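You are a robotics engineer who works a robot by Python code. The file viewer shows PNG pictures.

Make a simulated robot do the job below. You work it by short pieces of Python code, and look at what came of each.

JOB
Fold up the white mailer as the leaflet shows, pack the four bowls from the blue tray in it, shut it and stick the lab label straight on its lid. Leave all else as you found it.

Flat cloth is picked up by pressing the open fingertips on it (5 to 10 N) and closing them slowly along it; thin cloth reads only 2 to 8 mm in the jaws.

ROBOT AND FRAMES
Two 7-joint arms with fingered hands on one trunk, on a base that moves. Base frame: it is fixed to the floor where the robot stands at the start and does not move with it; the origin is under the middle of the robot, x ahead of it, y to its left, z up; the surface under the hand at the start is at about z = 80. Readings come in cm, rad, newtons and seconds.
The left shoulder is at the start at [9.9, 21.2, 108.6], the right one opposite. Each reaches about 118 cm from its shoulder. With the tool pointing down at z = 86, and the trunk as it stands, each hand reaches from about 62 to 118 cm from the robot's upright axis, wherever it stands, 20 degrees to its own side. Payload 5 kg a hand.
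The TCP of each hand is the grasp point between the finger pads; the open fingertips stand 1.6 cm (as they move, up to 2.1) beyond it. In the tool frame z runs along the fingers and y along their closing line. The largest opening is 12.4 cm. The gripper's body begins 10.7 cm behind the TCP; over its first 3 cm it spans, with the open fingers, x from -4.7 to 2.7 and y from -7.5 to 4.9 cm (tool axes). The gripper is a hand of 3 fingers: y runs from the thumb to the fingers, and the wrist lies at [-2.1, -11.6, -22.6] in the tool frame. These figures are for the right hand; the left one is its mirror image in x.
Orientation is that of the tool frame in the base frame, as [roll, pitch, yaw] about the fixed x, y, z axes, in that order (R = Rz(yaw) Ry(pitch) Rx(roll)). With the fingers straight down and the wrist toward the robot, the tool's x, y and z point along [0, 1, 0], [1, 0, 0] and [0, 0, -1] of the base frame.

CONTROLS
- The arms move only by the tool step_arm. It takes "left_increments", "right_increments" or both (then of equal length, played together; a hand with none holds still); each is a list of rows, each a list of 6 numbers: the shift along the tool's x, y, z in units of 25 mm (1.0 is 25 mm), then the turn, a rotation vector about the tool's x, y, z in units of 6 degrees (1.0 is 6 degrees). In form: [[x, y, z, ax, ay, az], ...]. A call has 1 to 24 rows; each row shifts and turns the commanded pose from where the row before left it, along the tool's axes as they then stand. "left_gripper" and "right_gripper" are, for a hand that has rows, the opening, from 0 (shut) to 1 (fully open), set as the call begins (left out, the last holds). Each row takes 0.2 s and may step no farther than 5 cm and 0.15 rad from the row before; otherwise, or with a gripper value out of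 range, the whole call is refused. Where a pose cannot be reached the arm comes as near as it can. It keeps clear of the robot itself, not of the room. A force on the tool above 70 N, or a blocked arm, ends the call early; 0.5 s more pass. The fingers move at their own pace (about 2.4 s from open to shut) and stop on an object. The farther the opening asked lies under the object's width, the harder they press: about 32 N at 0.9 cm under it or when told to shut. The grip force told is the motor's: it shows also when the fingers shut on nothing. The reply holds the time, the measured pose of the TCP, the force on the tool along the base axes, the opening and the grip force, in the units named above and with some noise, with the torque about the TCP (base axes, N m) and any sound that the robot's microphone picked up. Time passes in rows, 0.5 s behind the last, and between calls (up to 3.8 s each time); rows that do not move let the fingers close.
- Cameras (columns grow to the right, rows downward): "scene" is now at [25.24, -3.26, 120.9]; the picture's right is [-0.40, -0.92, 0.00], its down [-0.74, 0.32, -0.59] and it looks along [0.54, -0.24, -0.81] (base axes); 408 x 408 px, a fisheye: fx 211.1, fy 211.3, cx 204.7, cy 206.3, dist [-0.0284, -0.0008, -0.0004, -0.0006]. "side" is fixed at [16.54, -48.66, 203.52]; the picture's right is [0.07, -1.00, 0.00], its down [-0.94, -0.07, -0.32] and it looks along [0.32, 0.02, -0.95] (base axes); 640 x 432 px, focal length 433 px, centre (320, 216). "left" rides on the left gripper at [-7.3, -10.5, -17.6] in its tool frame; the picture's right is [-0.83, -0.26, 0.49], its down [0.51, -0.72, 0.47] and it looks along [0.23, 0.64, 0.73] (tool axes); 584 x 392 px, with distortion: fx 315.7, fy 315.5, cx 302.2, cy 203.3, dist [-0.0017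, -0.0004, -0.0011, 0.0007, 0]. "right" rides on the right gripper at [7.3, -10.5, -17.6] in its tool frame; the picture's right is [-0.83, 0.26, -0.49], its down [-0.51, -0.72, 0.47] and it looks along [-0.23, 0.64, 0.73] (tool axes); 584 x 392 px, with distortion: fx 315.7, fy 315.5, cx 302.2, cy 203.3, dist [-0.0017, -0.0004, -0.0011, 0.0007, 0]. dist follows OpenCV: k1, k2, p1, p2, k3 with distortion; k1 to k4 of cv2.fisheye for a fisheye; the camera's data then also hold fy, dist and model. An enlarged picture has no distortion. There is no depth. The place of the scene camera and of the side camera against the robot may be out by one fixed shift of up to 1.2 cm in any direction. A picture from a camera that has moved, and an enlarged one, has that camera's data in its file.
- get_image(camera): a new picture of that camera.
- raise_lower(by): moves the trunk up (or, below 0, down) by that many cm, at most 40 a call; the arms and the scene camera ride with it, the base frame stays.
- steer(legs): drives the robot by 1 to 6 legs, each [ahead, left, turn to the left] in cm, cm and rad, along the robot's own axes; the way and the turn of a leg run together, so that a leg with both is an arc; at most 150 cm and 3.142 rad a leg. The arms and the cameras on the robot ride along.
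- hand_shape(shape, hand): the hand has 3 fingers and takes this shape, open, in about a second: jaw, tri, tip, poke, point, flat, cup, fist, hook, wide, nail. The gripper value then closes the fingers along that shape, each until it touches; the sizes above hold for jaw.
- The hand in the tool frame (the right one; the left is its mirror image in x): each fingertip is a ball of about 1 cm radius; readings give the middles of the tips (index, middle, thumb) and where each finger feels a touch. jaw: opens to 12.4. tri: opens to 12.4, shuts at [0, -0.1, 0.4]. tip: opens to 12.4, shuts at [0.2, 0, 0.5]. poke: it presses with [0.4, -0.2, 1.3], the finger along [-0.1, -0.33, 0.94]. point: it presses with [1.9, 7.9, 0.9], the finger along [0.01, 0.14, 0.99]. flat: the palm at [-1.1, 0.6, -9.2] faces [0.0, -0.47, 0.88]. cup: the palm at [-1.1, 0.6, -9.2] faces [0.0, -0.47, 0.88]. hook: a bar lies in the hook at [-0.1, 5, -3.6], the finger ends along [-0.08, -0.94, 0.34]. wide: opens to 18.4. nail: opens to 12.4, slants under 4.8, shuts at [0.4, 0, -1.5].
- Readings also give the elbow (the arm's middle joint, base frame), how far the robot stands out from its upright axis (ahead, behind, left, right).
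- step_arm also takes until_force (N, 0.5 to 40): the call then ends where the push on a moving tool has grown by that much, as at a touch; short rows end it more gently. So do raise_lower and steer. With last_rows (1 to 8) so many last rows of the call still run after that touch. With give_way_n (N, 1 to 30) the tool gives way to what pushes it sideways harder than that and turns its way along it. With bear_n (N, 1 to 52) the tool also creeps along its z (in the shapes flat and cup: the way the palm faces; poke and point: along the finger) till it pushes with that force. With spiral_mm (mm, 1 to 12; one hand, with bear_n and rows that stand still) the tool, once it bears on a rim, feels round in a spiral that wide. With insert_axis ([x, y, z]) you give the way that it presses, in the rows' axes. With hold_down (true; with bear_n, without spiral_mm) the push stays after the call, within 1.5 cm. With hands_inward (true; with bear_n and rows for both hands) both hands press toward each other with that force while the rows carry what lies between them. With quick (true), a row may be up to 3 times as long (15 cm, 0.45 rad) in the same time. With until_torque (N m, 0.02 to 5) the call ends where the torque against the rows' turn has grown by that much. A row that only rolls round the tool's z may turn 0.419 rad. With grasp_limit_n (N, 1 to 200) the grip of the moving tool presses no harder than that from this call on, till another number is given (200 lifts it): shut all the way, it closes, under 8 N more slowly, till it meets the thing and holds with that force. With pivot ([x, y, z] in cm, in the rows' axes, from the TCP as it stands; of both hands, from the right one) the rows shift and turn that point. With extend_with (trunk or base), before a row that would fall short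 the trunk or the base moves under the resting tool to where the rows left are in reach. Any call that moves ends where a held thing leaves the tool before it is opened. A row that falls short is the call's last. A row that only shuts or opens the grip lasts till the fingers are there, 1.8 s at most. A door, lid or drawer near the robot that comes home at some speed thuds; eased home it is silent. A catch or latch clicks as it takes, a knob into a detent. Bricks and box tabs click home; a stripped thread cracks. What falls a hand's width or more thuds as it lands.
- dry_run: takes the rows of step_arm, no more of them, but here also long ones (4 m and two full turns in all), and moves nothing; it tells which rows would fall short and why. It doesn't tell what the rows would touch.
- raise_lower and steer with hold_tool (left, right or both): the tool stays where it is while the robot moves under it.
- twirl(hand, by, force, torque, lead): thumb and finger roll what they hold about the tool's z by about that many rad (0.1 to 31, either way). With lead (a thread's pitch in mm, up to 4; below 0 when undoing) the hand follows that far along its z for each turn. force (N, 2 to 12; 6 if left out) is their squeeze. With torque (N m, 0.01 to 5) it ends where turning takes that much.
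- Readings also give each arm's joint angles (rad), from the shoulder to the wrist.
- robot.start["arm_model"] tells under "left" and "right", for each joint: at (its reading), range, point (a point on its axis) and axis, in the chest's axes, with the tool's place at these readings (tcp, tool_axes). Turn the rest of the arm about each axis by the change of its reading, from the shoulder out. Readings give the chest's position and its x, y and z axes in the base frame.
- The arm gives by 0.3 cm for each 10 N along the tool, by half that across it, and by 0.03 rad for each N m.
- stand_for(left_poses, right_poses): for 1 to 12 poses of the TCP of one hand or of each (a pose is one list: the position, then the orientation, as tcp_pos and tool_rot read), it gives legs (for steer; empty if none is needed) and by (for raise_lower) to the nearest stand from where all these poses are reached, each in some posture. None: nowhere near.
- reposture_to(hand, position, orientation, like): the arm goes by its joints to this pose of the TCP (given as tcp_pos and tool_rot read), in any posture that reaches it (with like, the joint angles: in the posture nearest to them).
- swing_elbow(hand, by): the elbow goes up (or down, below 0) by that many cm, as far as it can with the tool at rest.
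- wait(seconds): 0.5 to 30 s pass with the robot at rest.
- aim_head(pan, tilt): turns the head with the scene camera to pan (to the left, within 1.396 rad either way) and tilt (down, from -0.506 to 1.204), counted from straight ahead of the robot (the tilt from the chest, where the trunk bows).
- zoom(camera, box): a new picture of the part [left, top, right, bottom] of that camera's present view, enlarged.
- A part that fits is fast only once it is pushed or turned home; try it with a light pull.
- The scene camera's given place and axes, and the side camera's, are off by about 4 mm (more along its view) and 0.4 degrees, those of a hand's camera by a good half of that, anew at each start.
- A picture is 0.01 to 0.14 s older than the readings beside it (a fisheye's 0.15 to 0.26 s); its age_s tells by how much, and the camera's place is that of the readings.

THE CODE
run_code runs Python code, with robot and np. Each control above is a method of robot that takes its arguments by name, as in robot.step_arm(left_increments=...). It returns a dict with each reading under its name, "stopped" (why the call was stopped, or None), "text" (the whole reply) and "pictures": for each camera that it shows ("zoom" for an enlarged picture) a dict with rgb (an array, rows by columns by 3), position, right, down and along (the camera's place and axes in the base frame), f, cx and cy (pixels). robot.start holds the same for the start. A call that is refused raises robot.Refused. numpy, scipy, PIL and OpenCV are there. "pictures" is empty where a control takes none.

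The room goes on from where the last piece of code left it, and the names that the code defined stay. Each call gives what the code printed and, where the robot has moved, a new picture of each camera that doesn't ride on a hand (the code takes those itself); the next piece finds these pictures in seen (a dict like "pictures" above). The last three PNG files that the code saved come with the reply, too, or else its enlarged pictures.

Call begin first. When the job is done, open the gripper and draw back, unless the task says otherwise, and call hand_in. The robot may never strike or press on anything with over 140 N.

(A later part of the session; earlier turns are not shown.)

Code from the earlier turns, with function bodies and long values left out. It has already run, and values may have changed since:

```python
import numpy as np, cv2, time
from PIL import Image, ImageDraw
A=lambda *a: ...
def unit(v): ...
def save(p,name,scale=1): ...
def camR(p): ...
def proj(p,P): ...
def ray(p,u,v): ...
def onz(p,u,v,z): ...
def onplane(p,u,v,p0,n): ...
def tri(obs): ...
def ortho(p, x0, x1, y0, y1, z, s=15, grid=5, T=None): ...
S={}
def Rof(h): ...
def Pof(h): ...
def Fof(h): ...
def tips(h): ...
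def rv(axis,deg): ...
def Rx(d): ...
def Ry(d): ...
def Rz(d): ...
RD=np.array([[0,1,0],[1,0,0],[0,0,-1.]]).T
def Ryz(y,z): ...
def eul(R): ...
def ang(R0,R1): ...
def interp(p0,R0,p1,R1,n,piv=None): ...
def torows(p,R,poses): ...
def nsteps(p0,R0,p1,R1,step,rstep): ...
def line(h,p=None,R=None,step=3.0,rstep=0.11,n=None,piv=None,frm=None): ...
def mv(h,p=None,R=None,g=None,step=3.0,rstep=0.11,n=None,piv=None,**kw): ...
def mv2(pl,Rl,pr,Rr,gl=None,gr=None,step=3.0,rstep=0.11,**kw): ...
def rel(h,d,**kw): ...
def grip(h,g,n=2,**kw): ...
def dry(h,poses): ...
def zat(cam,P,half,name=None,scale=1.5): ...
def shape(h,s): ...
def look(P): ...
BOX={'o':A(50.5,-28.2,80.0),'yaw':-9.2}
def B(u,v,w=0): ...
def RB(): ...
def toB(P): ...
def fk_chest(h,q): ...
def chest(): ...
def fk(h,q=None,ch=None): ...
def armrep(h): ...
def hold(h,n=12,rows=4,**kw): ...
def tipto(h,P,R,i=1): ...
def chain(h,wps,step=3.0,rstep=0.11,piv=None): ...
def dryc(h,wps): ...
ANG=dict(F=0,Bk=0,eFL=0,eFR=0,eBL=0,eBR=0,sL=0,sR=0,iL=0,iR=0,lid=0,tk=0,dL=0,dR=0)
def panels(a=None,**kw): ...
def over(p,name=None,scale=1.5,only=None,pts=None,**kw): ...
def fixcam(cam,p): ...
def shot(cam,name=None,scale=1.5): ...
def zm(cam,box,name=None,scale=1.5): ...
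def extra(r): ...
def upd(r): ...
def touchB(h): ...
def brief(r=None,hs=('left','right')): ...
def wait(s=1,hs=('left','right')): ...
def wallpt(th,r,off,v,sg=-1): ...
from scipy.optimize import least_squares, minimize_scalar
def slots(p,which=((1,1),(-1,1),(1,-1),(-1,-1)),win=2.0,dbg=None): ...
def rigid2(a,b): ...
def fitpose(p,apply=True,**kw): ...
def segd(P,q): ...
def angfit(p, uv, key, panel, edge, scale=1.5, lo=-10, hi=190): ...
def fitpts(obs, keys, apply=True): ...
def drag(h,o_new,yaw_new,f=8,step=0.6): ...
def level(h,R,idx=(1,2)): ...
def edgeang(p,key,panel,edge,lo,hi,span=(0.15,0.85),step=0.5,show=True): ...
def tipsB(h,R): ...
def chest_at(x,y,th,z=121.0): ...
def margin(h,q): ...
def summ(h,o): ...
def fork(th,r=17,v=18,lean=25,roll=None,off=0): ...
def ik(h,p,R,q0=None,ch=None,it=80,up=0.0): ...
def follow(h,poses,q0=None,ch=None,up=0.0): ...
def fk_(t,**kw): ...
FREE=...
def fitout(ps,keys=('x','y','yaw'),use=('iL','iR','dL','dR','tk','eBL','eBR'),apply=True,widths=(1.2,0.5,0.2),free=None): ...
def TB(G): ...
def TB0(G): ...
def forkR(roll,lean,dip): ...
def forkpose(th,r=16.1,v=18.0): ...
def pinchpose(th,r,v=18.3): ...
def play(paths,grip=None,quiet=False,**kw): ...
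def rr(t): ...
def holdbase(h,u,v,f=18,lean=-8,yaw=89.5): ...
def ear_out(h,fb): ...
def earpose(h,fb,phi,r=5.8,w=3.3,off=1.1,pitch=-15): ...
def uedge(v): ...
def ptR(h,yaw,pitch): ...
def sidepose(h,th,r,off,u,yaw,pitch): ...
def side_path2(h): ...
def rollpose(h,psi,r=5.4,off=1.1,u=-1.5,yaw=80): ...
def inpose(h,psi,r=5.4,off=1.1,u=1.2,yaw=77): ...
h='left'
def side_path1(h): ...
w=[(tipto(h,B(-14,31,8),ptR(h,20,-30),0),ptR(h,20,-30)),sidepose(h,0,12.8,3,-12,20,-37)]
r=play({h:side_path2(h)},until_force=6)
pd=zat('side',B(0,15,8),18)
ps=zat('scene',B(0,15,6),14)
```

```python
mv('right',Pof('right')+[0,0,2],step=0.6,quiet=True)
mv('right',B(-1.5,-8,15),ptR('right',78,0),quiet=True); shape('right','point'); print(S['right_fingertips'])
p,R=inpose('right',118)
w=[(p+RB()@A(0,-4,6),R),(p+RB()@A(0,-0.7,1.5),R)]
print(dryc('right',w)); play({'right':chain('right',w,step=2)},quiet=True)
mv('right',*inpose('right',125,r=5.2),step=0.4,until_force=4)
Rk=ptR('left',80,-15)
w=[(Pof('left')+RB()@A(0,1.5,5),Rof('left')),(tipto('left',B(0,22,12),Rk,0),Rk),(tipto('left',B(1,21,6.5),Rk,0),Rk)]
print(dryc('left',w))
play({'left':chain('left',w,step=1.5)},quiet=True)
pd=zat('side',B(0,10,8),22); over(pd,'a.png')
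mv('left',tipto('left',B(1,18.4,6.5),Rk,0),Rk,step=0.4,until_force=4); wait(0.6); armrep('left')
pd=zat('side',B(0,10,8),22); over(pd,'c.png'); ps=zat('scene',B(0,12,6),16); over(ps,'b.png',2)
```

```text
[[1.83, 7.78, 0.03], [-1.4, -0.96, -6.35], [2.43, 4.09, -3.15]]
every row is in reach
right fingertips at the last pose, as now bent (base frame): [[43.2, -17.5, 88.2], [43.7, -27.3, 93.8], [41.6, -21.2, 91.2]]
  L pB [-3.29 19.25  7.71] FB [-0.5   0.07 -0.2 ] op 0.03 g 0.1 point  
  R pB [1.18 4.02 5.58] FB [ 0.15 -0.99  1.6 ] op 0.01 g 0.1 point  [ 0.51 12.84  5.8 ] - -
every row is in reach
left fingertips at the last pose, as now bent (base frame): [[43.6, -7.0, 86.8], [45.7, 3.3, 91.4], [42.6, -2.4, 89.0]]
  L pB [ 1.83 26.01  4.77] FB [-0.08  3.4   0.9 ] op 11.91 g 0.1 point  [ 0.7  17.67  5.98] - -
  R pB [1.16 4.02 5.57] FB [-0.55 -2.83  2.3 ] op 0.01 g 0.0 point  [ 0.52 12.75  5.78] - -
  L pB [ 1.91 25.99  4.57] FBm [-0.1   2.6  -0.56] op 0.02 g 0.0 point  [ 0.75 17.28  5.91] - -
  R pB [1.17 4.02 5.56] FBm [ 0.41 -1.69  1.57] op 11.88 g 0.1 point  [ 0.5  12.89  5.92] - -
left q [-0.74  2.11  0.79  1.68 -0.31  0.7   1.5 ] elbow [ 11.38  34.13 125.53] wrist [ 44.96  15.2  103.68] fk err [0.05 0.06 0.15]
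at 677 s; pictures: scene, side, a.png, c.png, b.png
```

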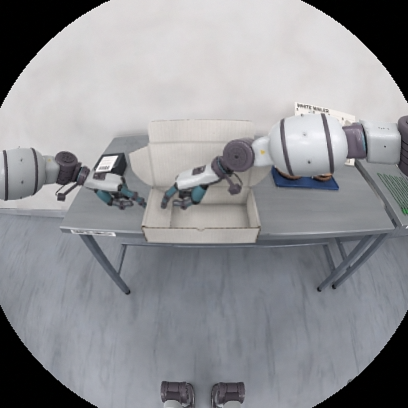

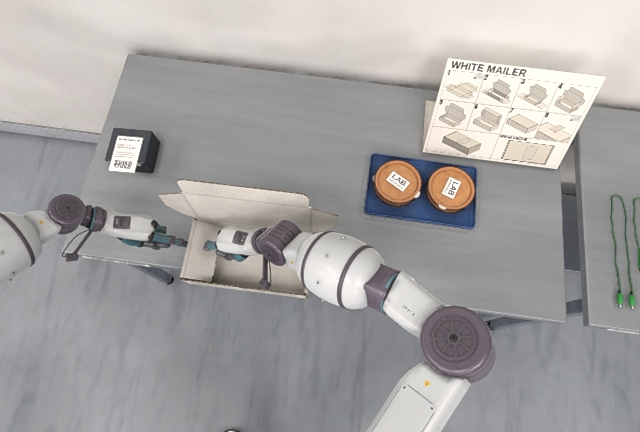

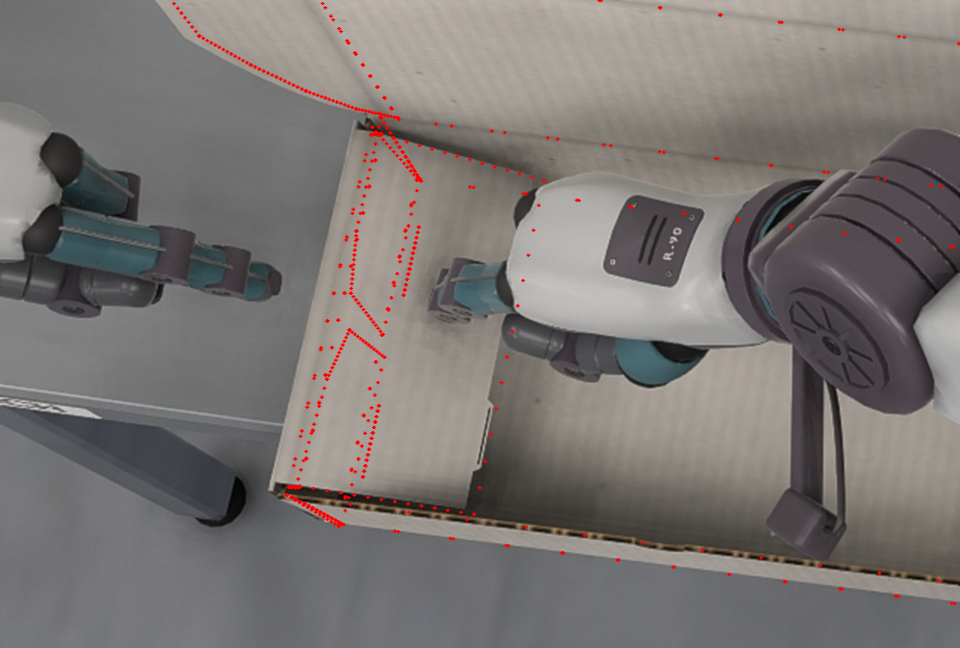

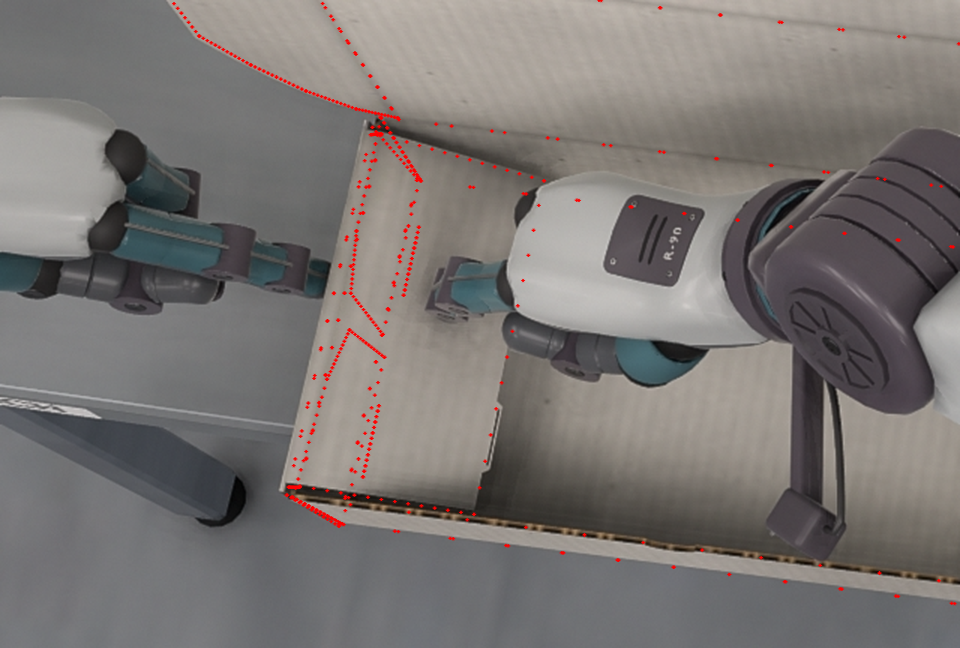

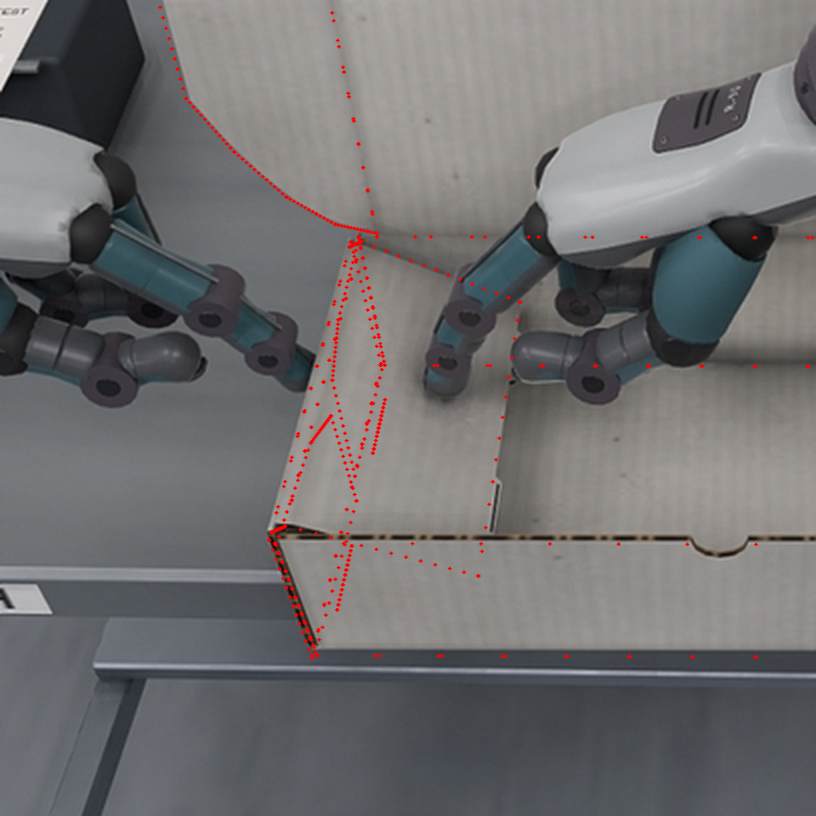

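```python
for seq in [(128,134,140),(146,152,158),(163,168)]:
    r=play({'right':[inpose('right',t,r=np.interp(t,[125,160],[5.3,5.9]),u=0.8) for t in seq]},until_force=9,quiet=True); wait(0.6)
for k in range(8):
    r=mv('right',Pof('right')+RB()@A(0,0.42,-0.09),step=0.2,until_force=12,quiet=True); t=r['text']; r=wait(0.6); t+=r['text']; print(toB(tips('right'))[0],toB(tips('left'))[0])
    if 'click' in t or abs(S['right_mean force'][1])>27: break
ANG['iL']=180
pd=zat('side',B(0,12,6),18); over(pd,'c.png'); ps=zat('scene',B(0,14,5),14); over(ps,'b.png',2); shot('right','a.png')
```

```text
L pB [ 1.91 26.04  4.62] FBm [-0.36  2.37  0.1 ] op 0.02 g 0.1 point  [ 0.82 17.31  6.18] - -
  R pB [1.09 3.92 2.83] FBm [-0.09 -1.2   1.69] op 11.88 g 0.1 point  [ 0.62 12.69  3.6 ] - -
  L pB [ 1.88 26.02  4.62] FBm [-0.64  1.68  0.71] op 11.87 g 0.0 point  [ 0.85 17.34  6.14] - -
  R pB [0.84 5.54 1.12] FBm [ 0.37 -1.74  0.54] op 0.0 g 0.0 point  [ 0.23 14.41  2.64] - -
  L pB [ 1.95 26.22  4.68] FBm [0.77 5.22 1.61] op 11.87 g 0.2 point  [ 0.91 17.75  6.06] - -
  R pB [1.07 6.43 0.17] FBm [-0.55 -6.53  1.81] op 11.88 g 0.0 point  [ 0.47 14.87  1.8 ] - -
  L pB [ 2.01 26.36  4.69] FBm [ 0.27 11.59  0.71] op 11.87 g 0.0 point  [ 1.05 17.91  6.04] - -
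  R pB [ 1.15  6.52 -0.01] FBm [ -1.45 -12.56   1.94] op 11.88 g 0.1 point  [ 0.56 15.01  1.78] - -
[ 1.06 14.04  2.39] [ 1.46 18.88  6.5 ]
  L pB [ 2.09 26.41  4.67] FBm [ 0.59 14.42  0.06] op 11.87 g 0.1 point  [ 1.13 17.86  6.13] - -
  R pB [ 1.17  6.87 -0.08] FBm [ -1.06 -15.24   1.98] op 11.87 g 0.1 point  [ 0.61 15.59  1.83] - -
[ 0.93 14.44  2.21] [ 1.46 18.89  6.66]
  L pB [ 1.91 26.46  4.58] FBm [ 0.84 17.22  0.41] op 11.89 g 0.0 point  [ 0.92 17.98  5.95] - -
  R pB [ 1.28  7.4  -0.12] FBm [ -1.07 -16.32   2.58] op 0.01 g 0.0 point  [ 0.67 16.16  1.86] - -
[ 1.08 15.08  2.26] [ 1.42 18.87  6.61]
  > heard: click, click
  L pB [ 1.91 26.41  4.56] FBm [ 1.24 14.08 -0.79] op 0.02 g 0.1 point  [ 0.91 17.37  6.47] - -
  R pB [ 1.22  7.83 -0.02] FBm [ -0.63 -13.1    2.  ] op 11.91 g 0.1 point  [ 0.68 16.39  2.21] - -
[ 1.03 15.51  2.67] [ 1.39 18.4   6.82]
at 689 s; pictures: scene, side, c.png, b.png, a.png
```

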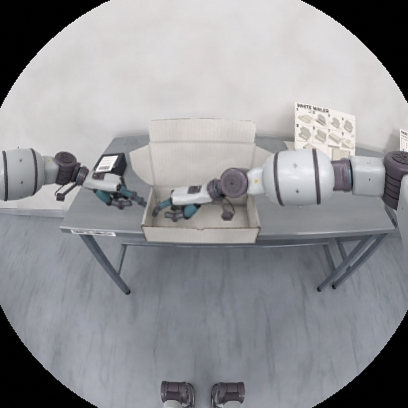

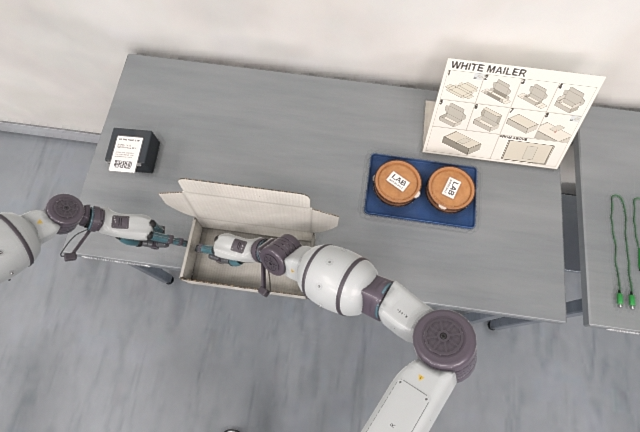

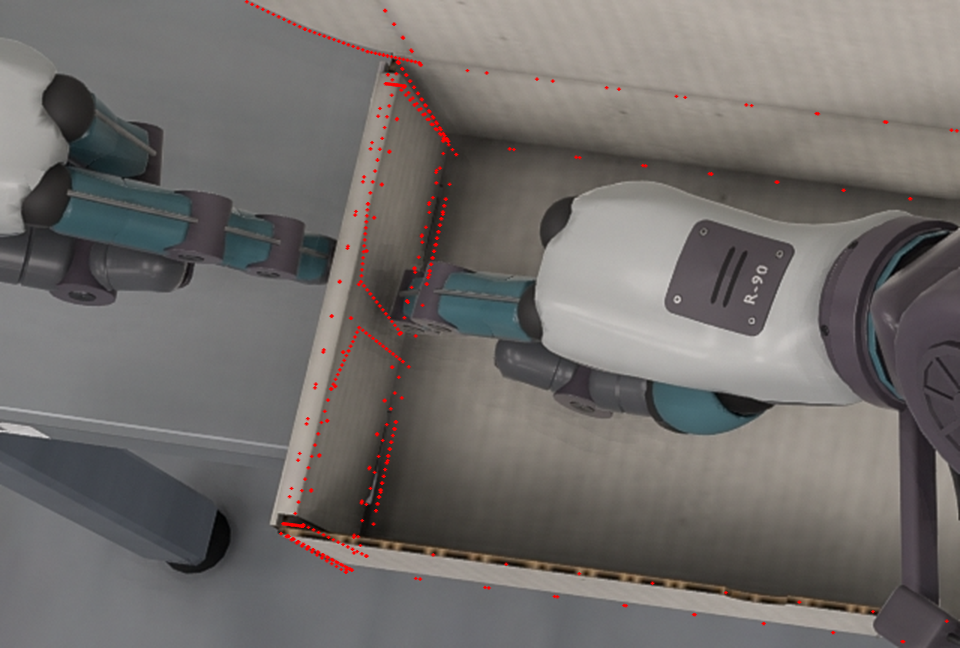

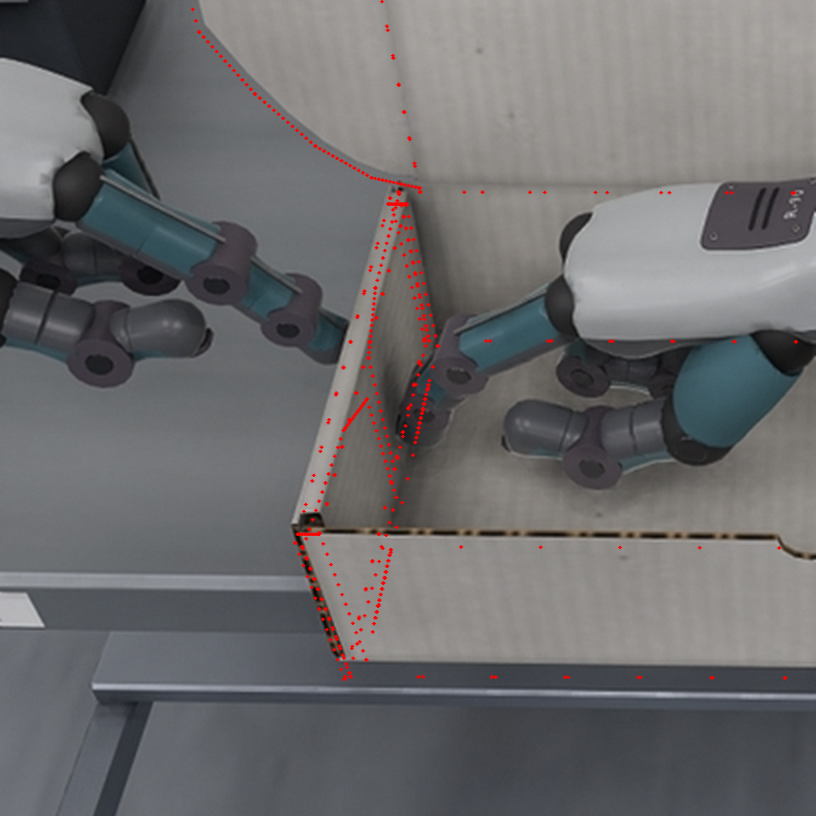

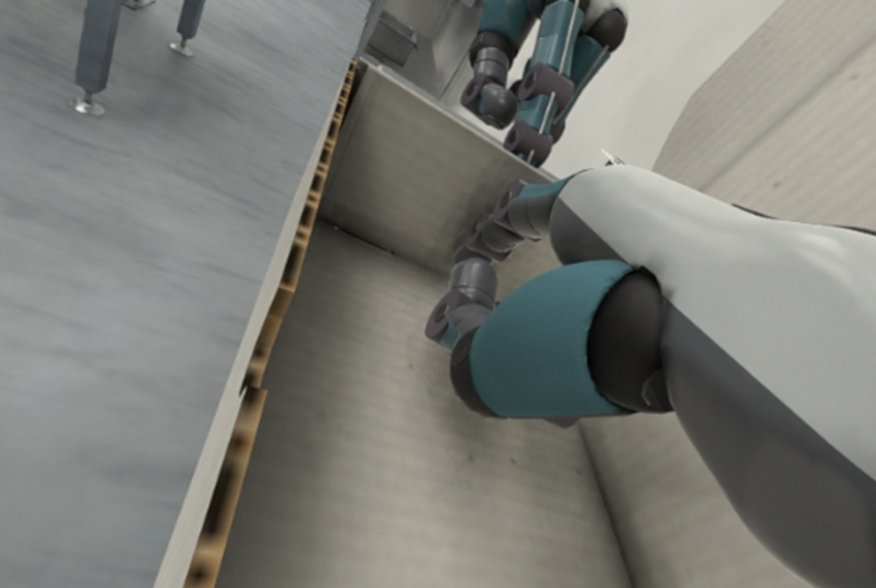

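```python
mv2(Pof('left')+RB()@A(0,2,0),None,Pof('right')+RB()@A(0,-2.5,0.5),None,step=0.3,quiet=True)
mv2(Pof('left')+RB()@A(-2,4,12),None,Pof('right')+RB()@A(-2,-4,13),None,quiet=True)
mv('left',A(25,10,104),Rz(-50)@RD,quiet=True)
mv('right',A(38,-58,102),Rz(30)@RD,quiet=True)
Pt=A(25,8,106); Rt=Rz(-50)@RD
q,ep,er,pts=ik('left',Pt,Rt,q0=[1.9,1.1,-1.4,2.0,1.6,-1.0,0]); print(q,ep,er)
r=upd(robot.reposture_to(hand='left',position=[float(x) for x in Pt],orientation=[float(x) for x in eul(Rt)],like=[float(x) for x in q])); extra(r); armrep('left')
shape('left','jaw'); shape('right','jaw')
pd=zat('side',B(4,0,5),30); ps=zat('scene',B(4,0,8),30)
fitout([pd,ps],keys=('x','y','yaw','Bk'),use=('dL','dR','tk'),widths=(0.8,0.4,0.2),apply=False)
over(pd,'a.png'); save(ps,'b.png',2.2); zat('scene',A(70,-76,83),19,'c.png',2.4)
```

```text
[ 1.95  1.69 -1.21  2.32  1.85 -1.08 -0.19] 8.738720822822177e-07 2.5561483746175832e-08
left q [ 1.77  1.7  -1.04  2.32  1.85 -1.06 -0.19] elbow [-16.6   43.76 122.49] wrist [ 19.14  18.27 128.54] fk err [0.15 0.04 0.09]
fit score 61 [ 41.42 -27.64  80.2 ] yaw -3.05 {'Bk': 84.5}
at 713 s; pictures: scene, side, a.png, b.png, c.png
```

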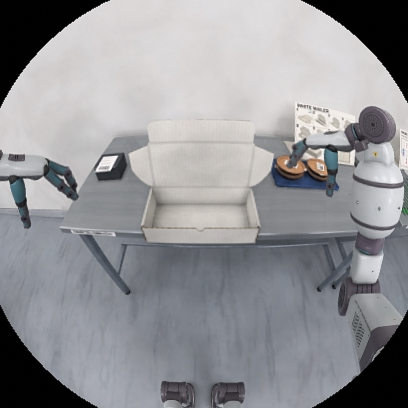

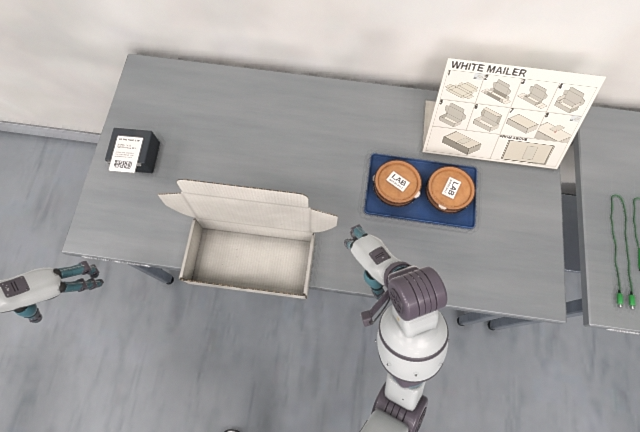

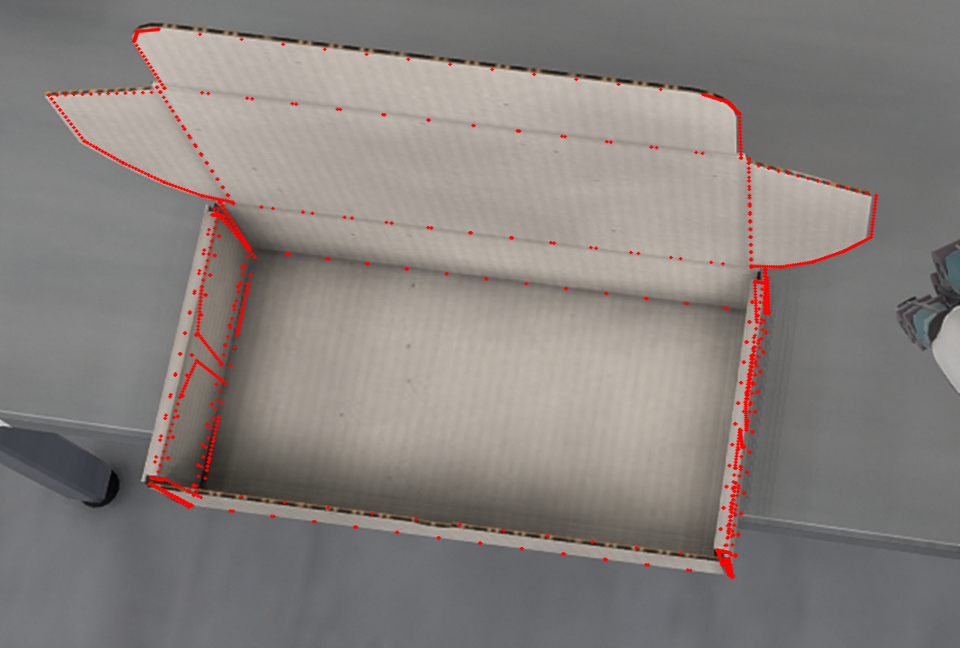

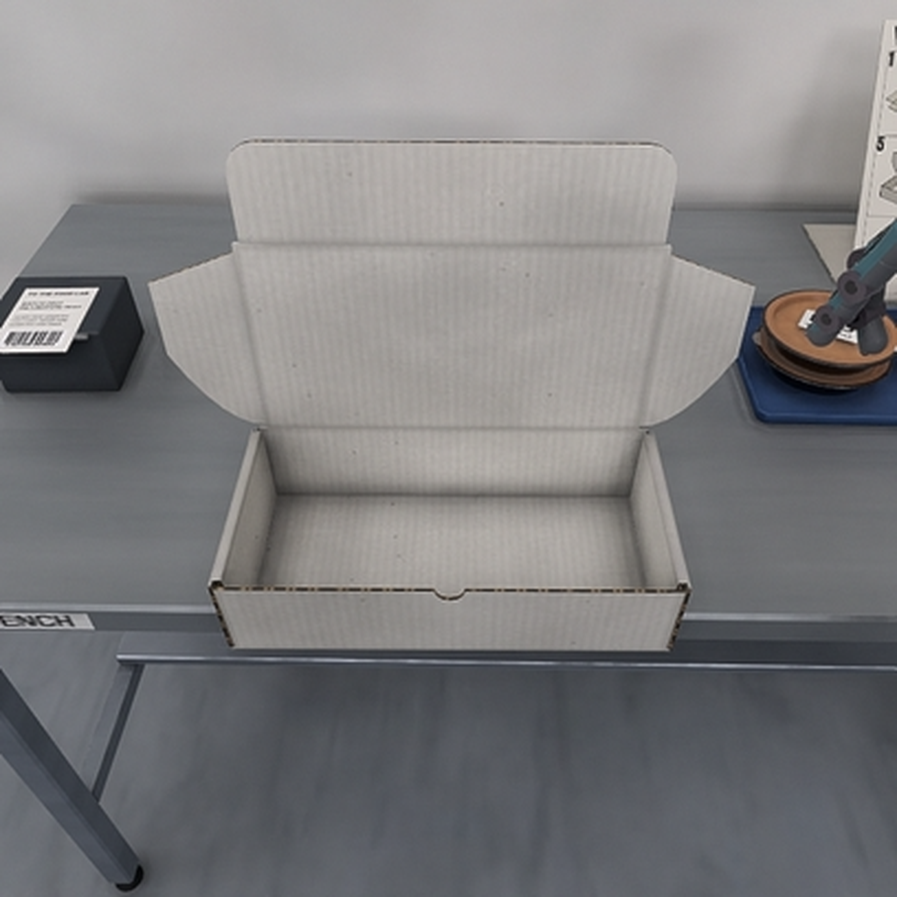

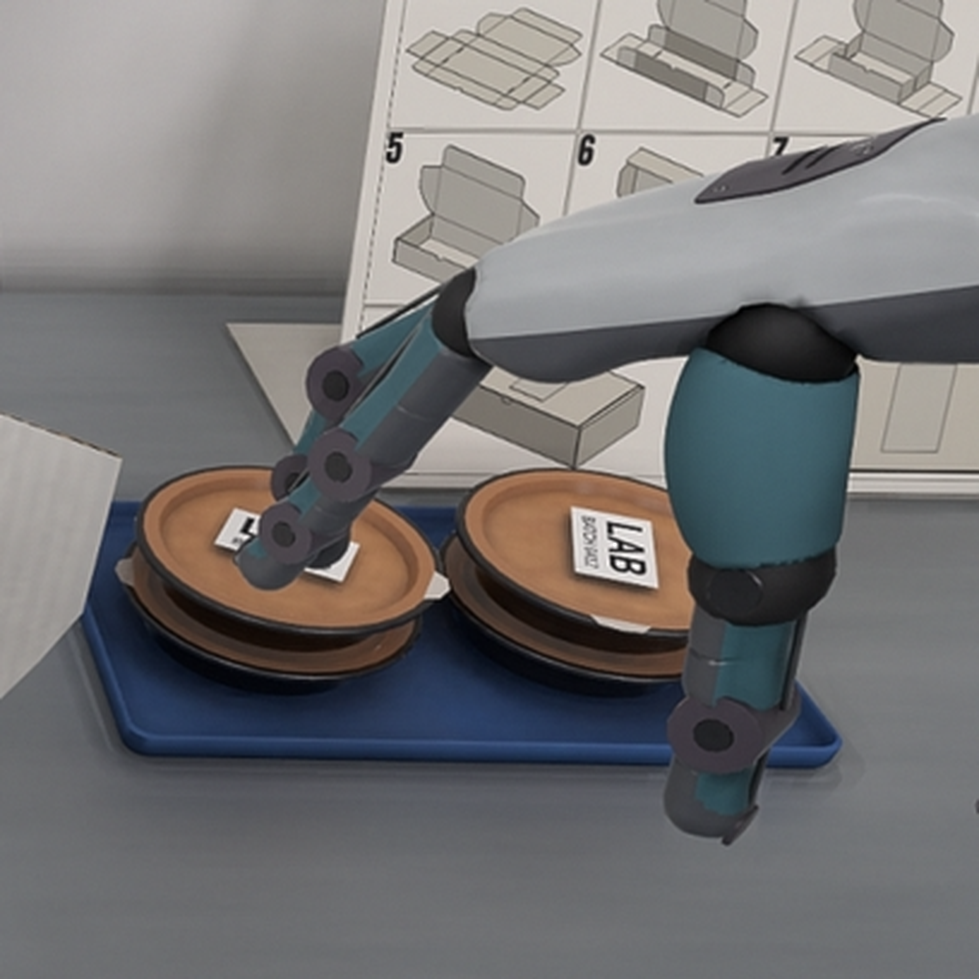

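```python
BOX['o']=A(41.45,-27.7,80.2); ANG['Bk']=84.5
shape('right','tip')
r=upd(robot.swing_elbow(hand='right',by=15)); extra(r); armrep('right')
Rb=Ry(-28)@level('right',Rz(89.5)@RD,(0,2)); t=tipsB('right',Rb); off=(t[0]+t[2])/2; print(t)
w=[(B(-15,-8,15),RB()@Rb),(B(-13,0,2.5)-RB()@off,RB()@Rb)]
print(dryc('right',w)); play({'right':chain('right',w)},quiet=True)
mv('right',B(-9.6,0,2.0)-RB()@off,RB()@Rb,step=0.6,until_force=3)
BOX['o']=A(50.0,-28.3,80.2); BOX['yaw']=-3.6
mv('right',B(-9.5,0,2.0)-RB()@off,RB()@Rb,step=0.5,rstep=0.02,until_force=4)
mv('right',Pof('right')+RB()@A(-4,0,3),step=1.5,quiet=True)
mv('right',A(45,-66,97),Rz(10)@RD@Rx(-10),quiet=True); armrep('right')
shape('right','wide')
pd=zat('side',B(4,0,5),30); ps=zat('scene',B(4,0,8),30)
fitout([pd,ps],keys=('x','y','yaw'),use=('dL','dR','tk'),widths=(1.5,0.8,0.4,0.2))
over(pd,'a.png'); shot('right','b.png')
```

```text
> right hand out of reach, approached as far as the arm can: row 1
right q [ 1.12  0.47  0.09  2.1  -2.23  2.02  3.01] elbow [  6.3  -69.66  86.61] wrist [ 29.04 -65.55 124.4 ] fk err [0.11 0.15 0.01]
[[ 0.21  6.65 -0.29]
 [-1.45 -0.68  5.55]
 [ 0.15 -7.18 -0.32]]
every row is in reach
right fingertips at the last pose, as now bent (base frame): [[29.0, -20.1, 83.0], [26.9, -27.3, 88.7], [28.1, -33.9, 82.8]]
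  L pB [-18.39  34.82  25.72] FB [ 0.12 -0.29 -0.4 ] op 12.09 g 0.1 jaw  
  R pB [-9.78  0.05  2.27] FB [ 0.07  0.6  -0.4 ] op 11.2 g 0.1 tip  
  L pB [-27.26  34.71  25.74] FB [-0.22  0.39 -0.3 ] op 12.09 g 0.1 jaw  
  R pB [-9.73  0.37  2.37] FB [-0.7   0.06  0.3 ] op 11.01 g 0.1 tip  
right q [ 0.98  0.41  0.21  2.02 -2.51  1.71  3.01] elbow [  1.81 -67.74  82.91] wrist [ 29.71 -70.95 117.17] fk err [-0.08 -0.12  0.06]
fit score 68 [ 49.77 -27.94  80.2 ] yaw -2.80 {}
at 732 s; pictures: scene, side, a.png, b.png
```

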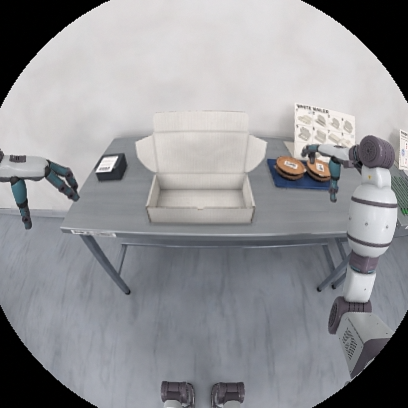

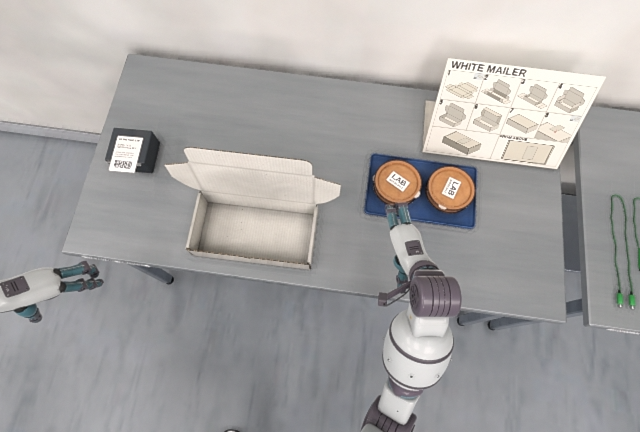

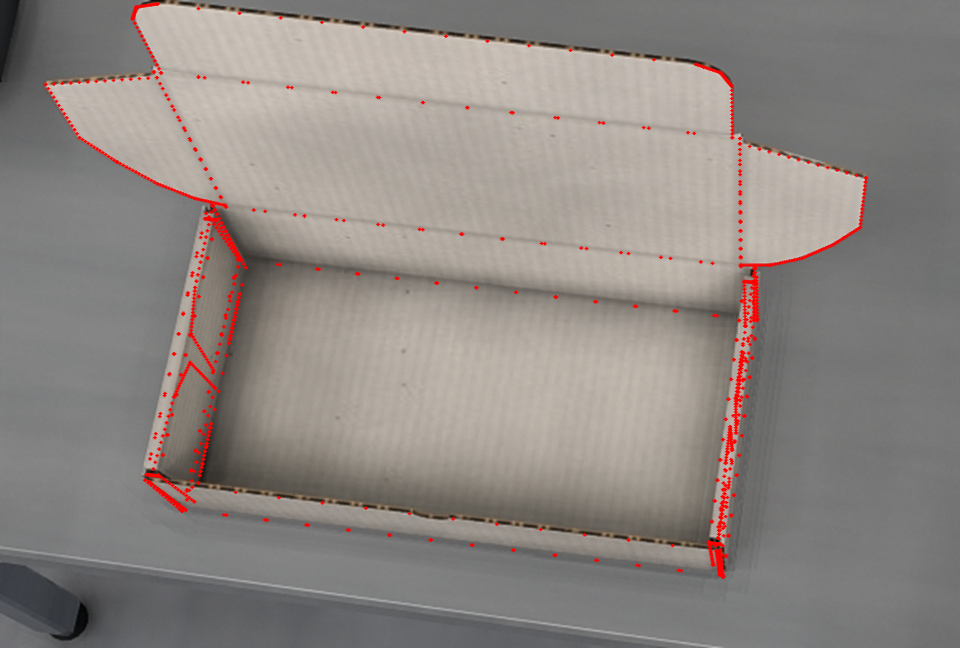

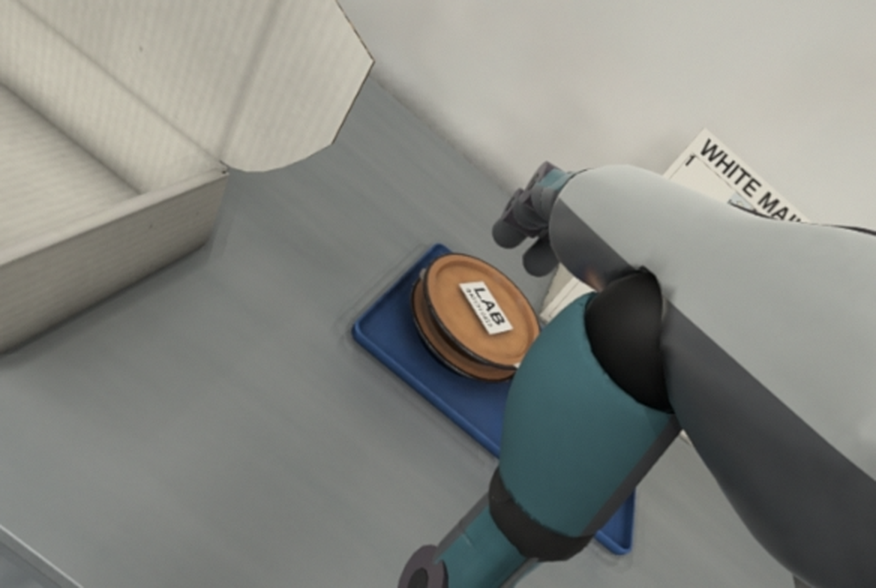

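```python
def nominal(h,Pt,Rt,q0=(1.9,1.1,-1.4,2.0,1.6,-1.0,0),up=0.0):
    q,ep,er,pts=ik(h,np.asarray(Pt,float),Rt,q0=list(q0),up=up); print('like',q,'err %.2f'%ep,'elbow',pts[3])
    r=upd(robot.reposture_to(hand=h,position=[float(x) for x in Pt],orientation=[float(x) for x in eul(Rt)],like=[float(x) for x in q])); extra(r); armrep(h); return r
mv('right',A(40,-66,104),quiet=True)
r=upd(robot.steer(legs=[[-16,0,0]])); extra(r); print(S['robot x, y, heading']); brief()
nominal('right',A(18,-62,106),Rz(25)@RD)
r=upd(robot.steer(legs=[[18,-16,0]])); extra(r); print(S['robot x, y, heading']); print(Pof('left'),Pof('right'))
look(A(65,-65,83))
zb_side=zm('side',[360,148,484,232]); zb_sc=zat('scene',A(70,-76,83),19,'c.png',2.4); save(zb_side,'a.png'); zb_r=shot('right','b.png')
```

```text
[-42.2, -23.8, -0.052]
  L pB [-42.51  34.81  25.79] FB [0.8  0.04 0.4 ] op 12.09 g 0.1 jaw  
  R pB [-23.85 -38.17  23.8 ] FB [ 1.   -0.05  0.  ] op 18.33 g 0.0 wide  
like [ 1.97  1.43 -1.24  2.15  1.52 -1.13  0.25] err 0.00 elbow [-27.8  -92.91 120.08]
right q [ 1.86  1.42 -1.12  2.15  1.5  -1.14  0.26] elbow [-27.64 -92.95 119.4 ] wrist [  8.33 -68.76 128.54] fk err [0.07 0.06 0.11]
[-25.29, -41.28, -0.063]
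[ 26.02  -8.57 105.96] [ 34.75 -79.45 105.93]
at 746 s; pictures: scene, side, c.png, a.png, b.png
```

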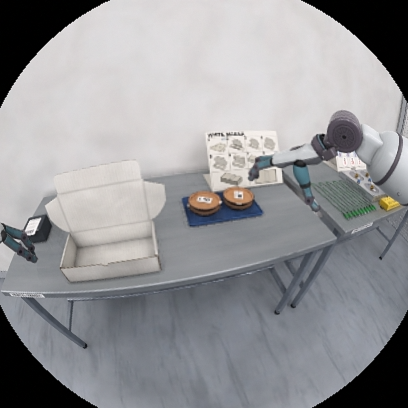

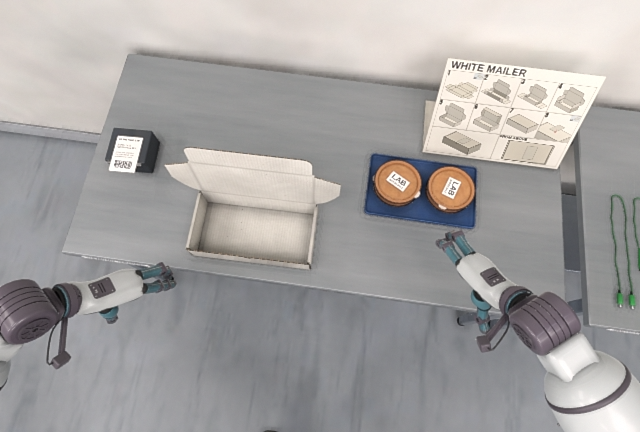

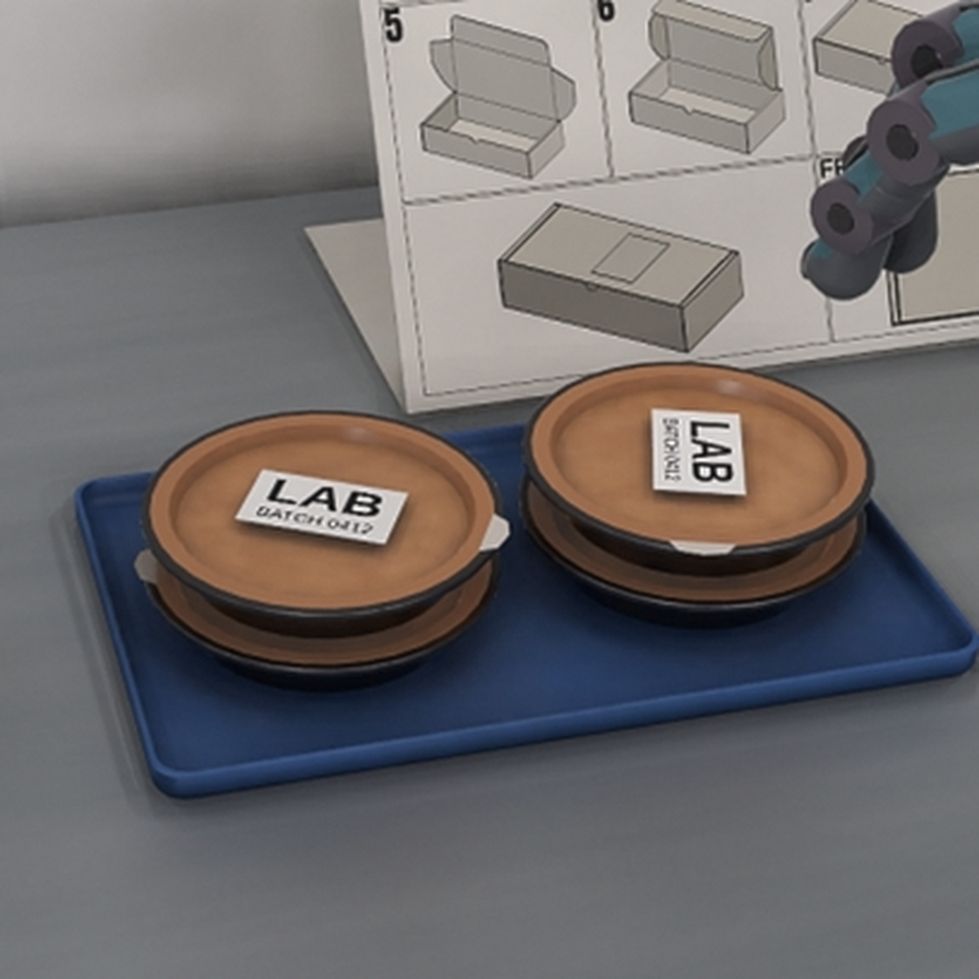

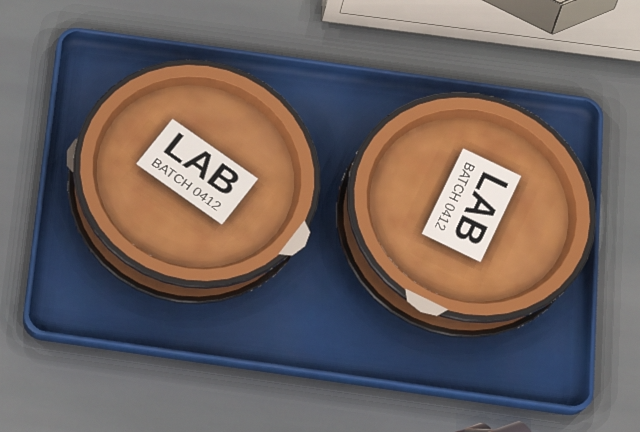

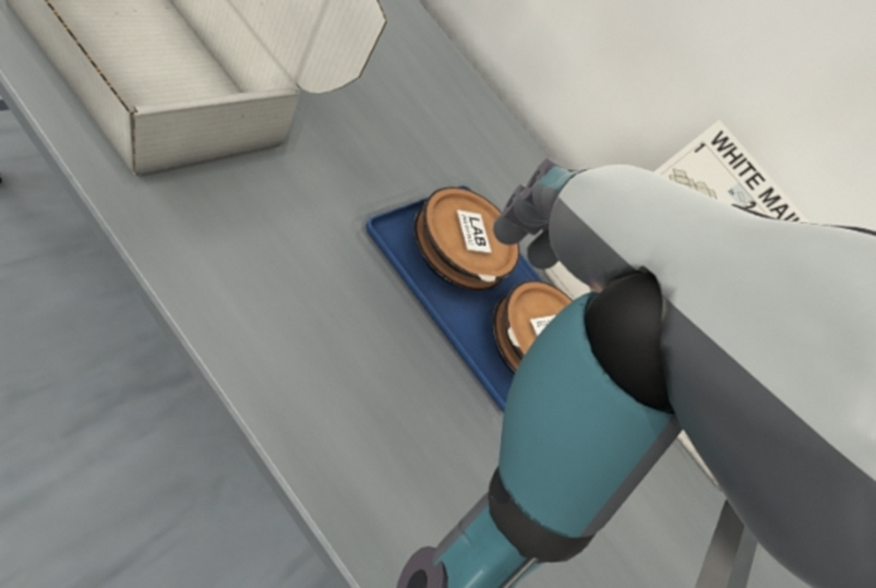

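```python
def fitcirc(obs,x0,fixR=None,fixz=None):
    def f(x):
        R=x[3] if fixR is None else fixR; z=x[2] if fixz is None else fixz
        return [np.linalg.norm(onz(p,u/s,v/s,z)[:2]-x[:2])-R for p,s,u,v in obs]+[1e-4*(x[2]-x0[2]),1e-4*(x[3]-x0[3])]
    s=least_squares(f,x0); print(s.x,'res',np.round(s.fun[:-2],2)); return s.x
def drawc(p,cs,name,scale):
    im=np.asarray(Image.fromarray(np.asarray(p['rgb']).astype(np.uint8)).resize((int(p['rgb'].shape[1]*scale),int(p['rgb'].shape[0]*scale)),Image.LANCZOS)).copy()
    for c in cs:
        t=np.linspace(0,2*np.pi,60); P=np.stack([c[0]+c[3]*np.cos(t),c[1]+c[3]*np.sin(t),c[2]+0*t],1)
        for uv in proj(p,P)*scale: cv2.circle(im,(int(uv[0]*16),int(uv[1]*16)),20,(0,255,0),-1,cv2.LINE_AA,4)
    if name: save(im,name)
    return im
c1=fitcirc([(zb_side,1,*q) for q in [(188,59),(74,160),(320,190),(210,286)]]+[(zb_sc,2.4,*q) for q in [(320,410),(141,510),(502,515),(320,615)]],[68,-68,86,6.8])
c2=fitcirc([(zb_side,1,*q) for q in [(462,93),(347,195),(599,215),(480,322)]]+[(zb_sc,2.4,*q) for q in [(690,362),(524,450),(875,478),(720,552)]],[68,-84,86,6.8])
c3=fitcirc([(zb_side,1,*q) for q in [(67,185),(205,303)]]+[(zb_sc,2.4,*q) for q in [(325,671),(499,570)]],[68,-68,83,c1[3]],fixR=c1[3])
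c4=fitcirc([(zb_side,1,*q) for q in [(336,212),(465,338)]]+[(zb_sc,2.4,*q) for q in [(715,603),(867,520)]],[68,-84,83,c1[3]],fixR=c1[3])
drawc(zb_side,[c1,c2,c3,c4],'a.png',1.5); drawc(zb_sc,[c1,c2,c3,c4],'b.png',2.4)
zr=zm('right',[230,100,410,280]); drawc(zr,[c1,c2,c3,c4],'c.png',1.6)
```

```text
[ 67.94 -68.41  85.79   7.  ] res [ 0.04 -0.02  0.14  0.1  -0.07  0.03 -0.15 -0.07]
[ 67.07 -84.1   85.63   7.02] res [-0.06 -0.02  0.3   0.13 -0.11  0.13 -0.24 -0.12]
[ 67.66 -68.23  83.52   7.  ] res [-0.08  0.05 -0.   -0.09]
[ 66.74 -83.79  83.6    7.  ] res [-0.13  0.1  -0.01 -0.17]
at 746 s; pictures: a.png, b.png, c.png
```

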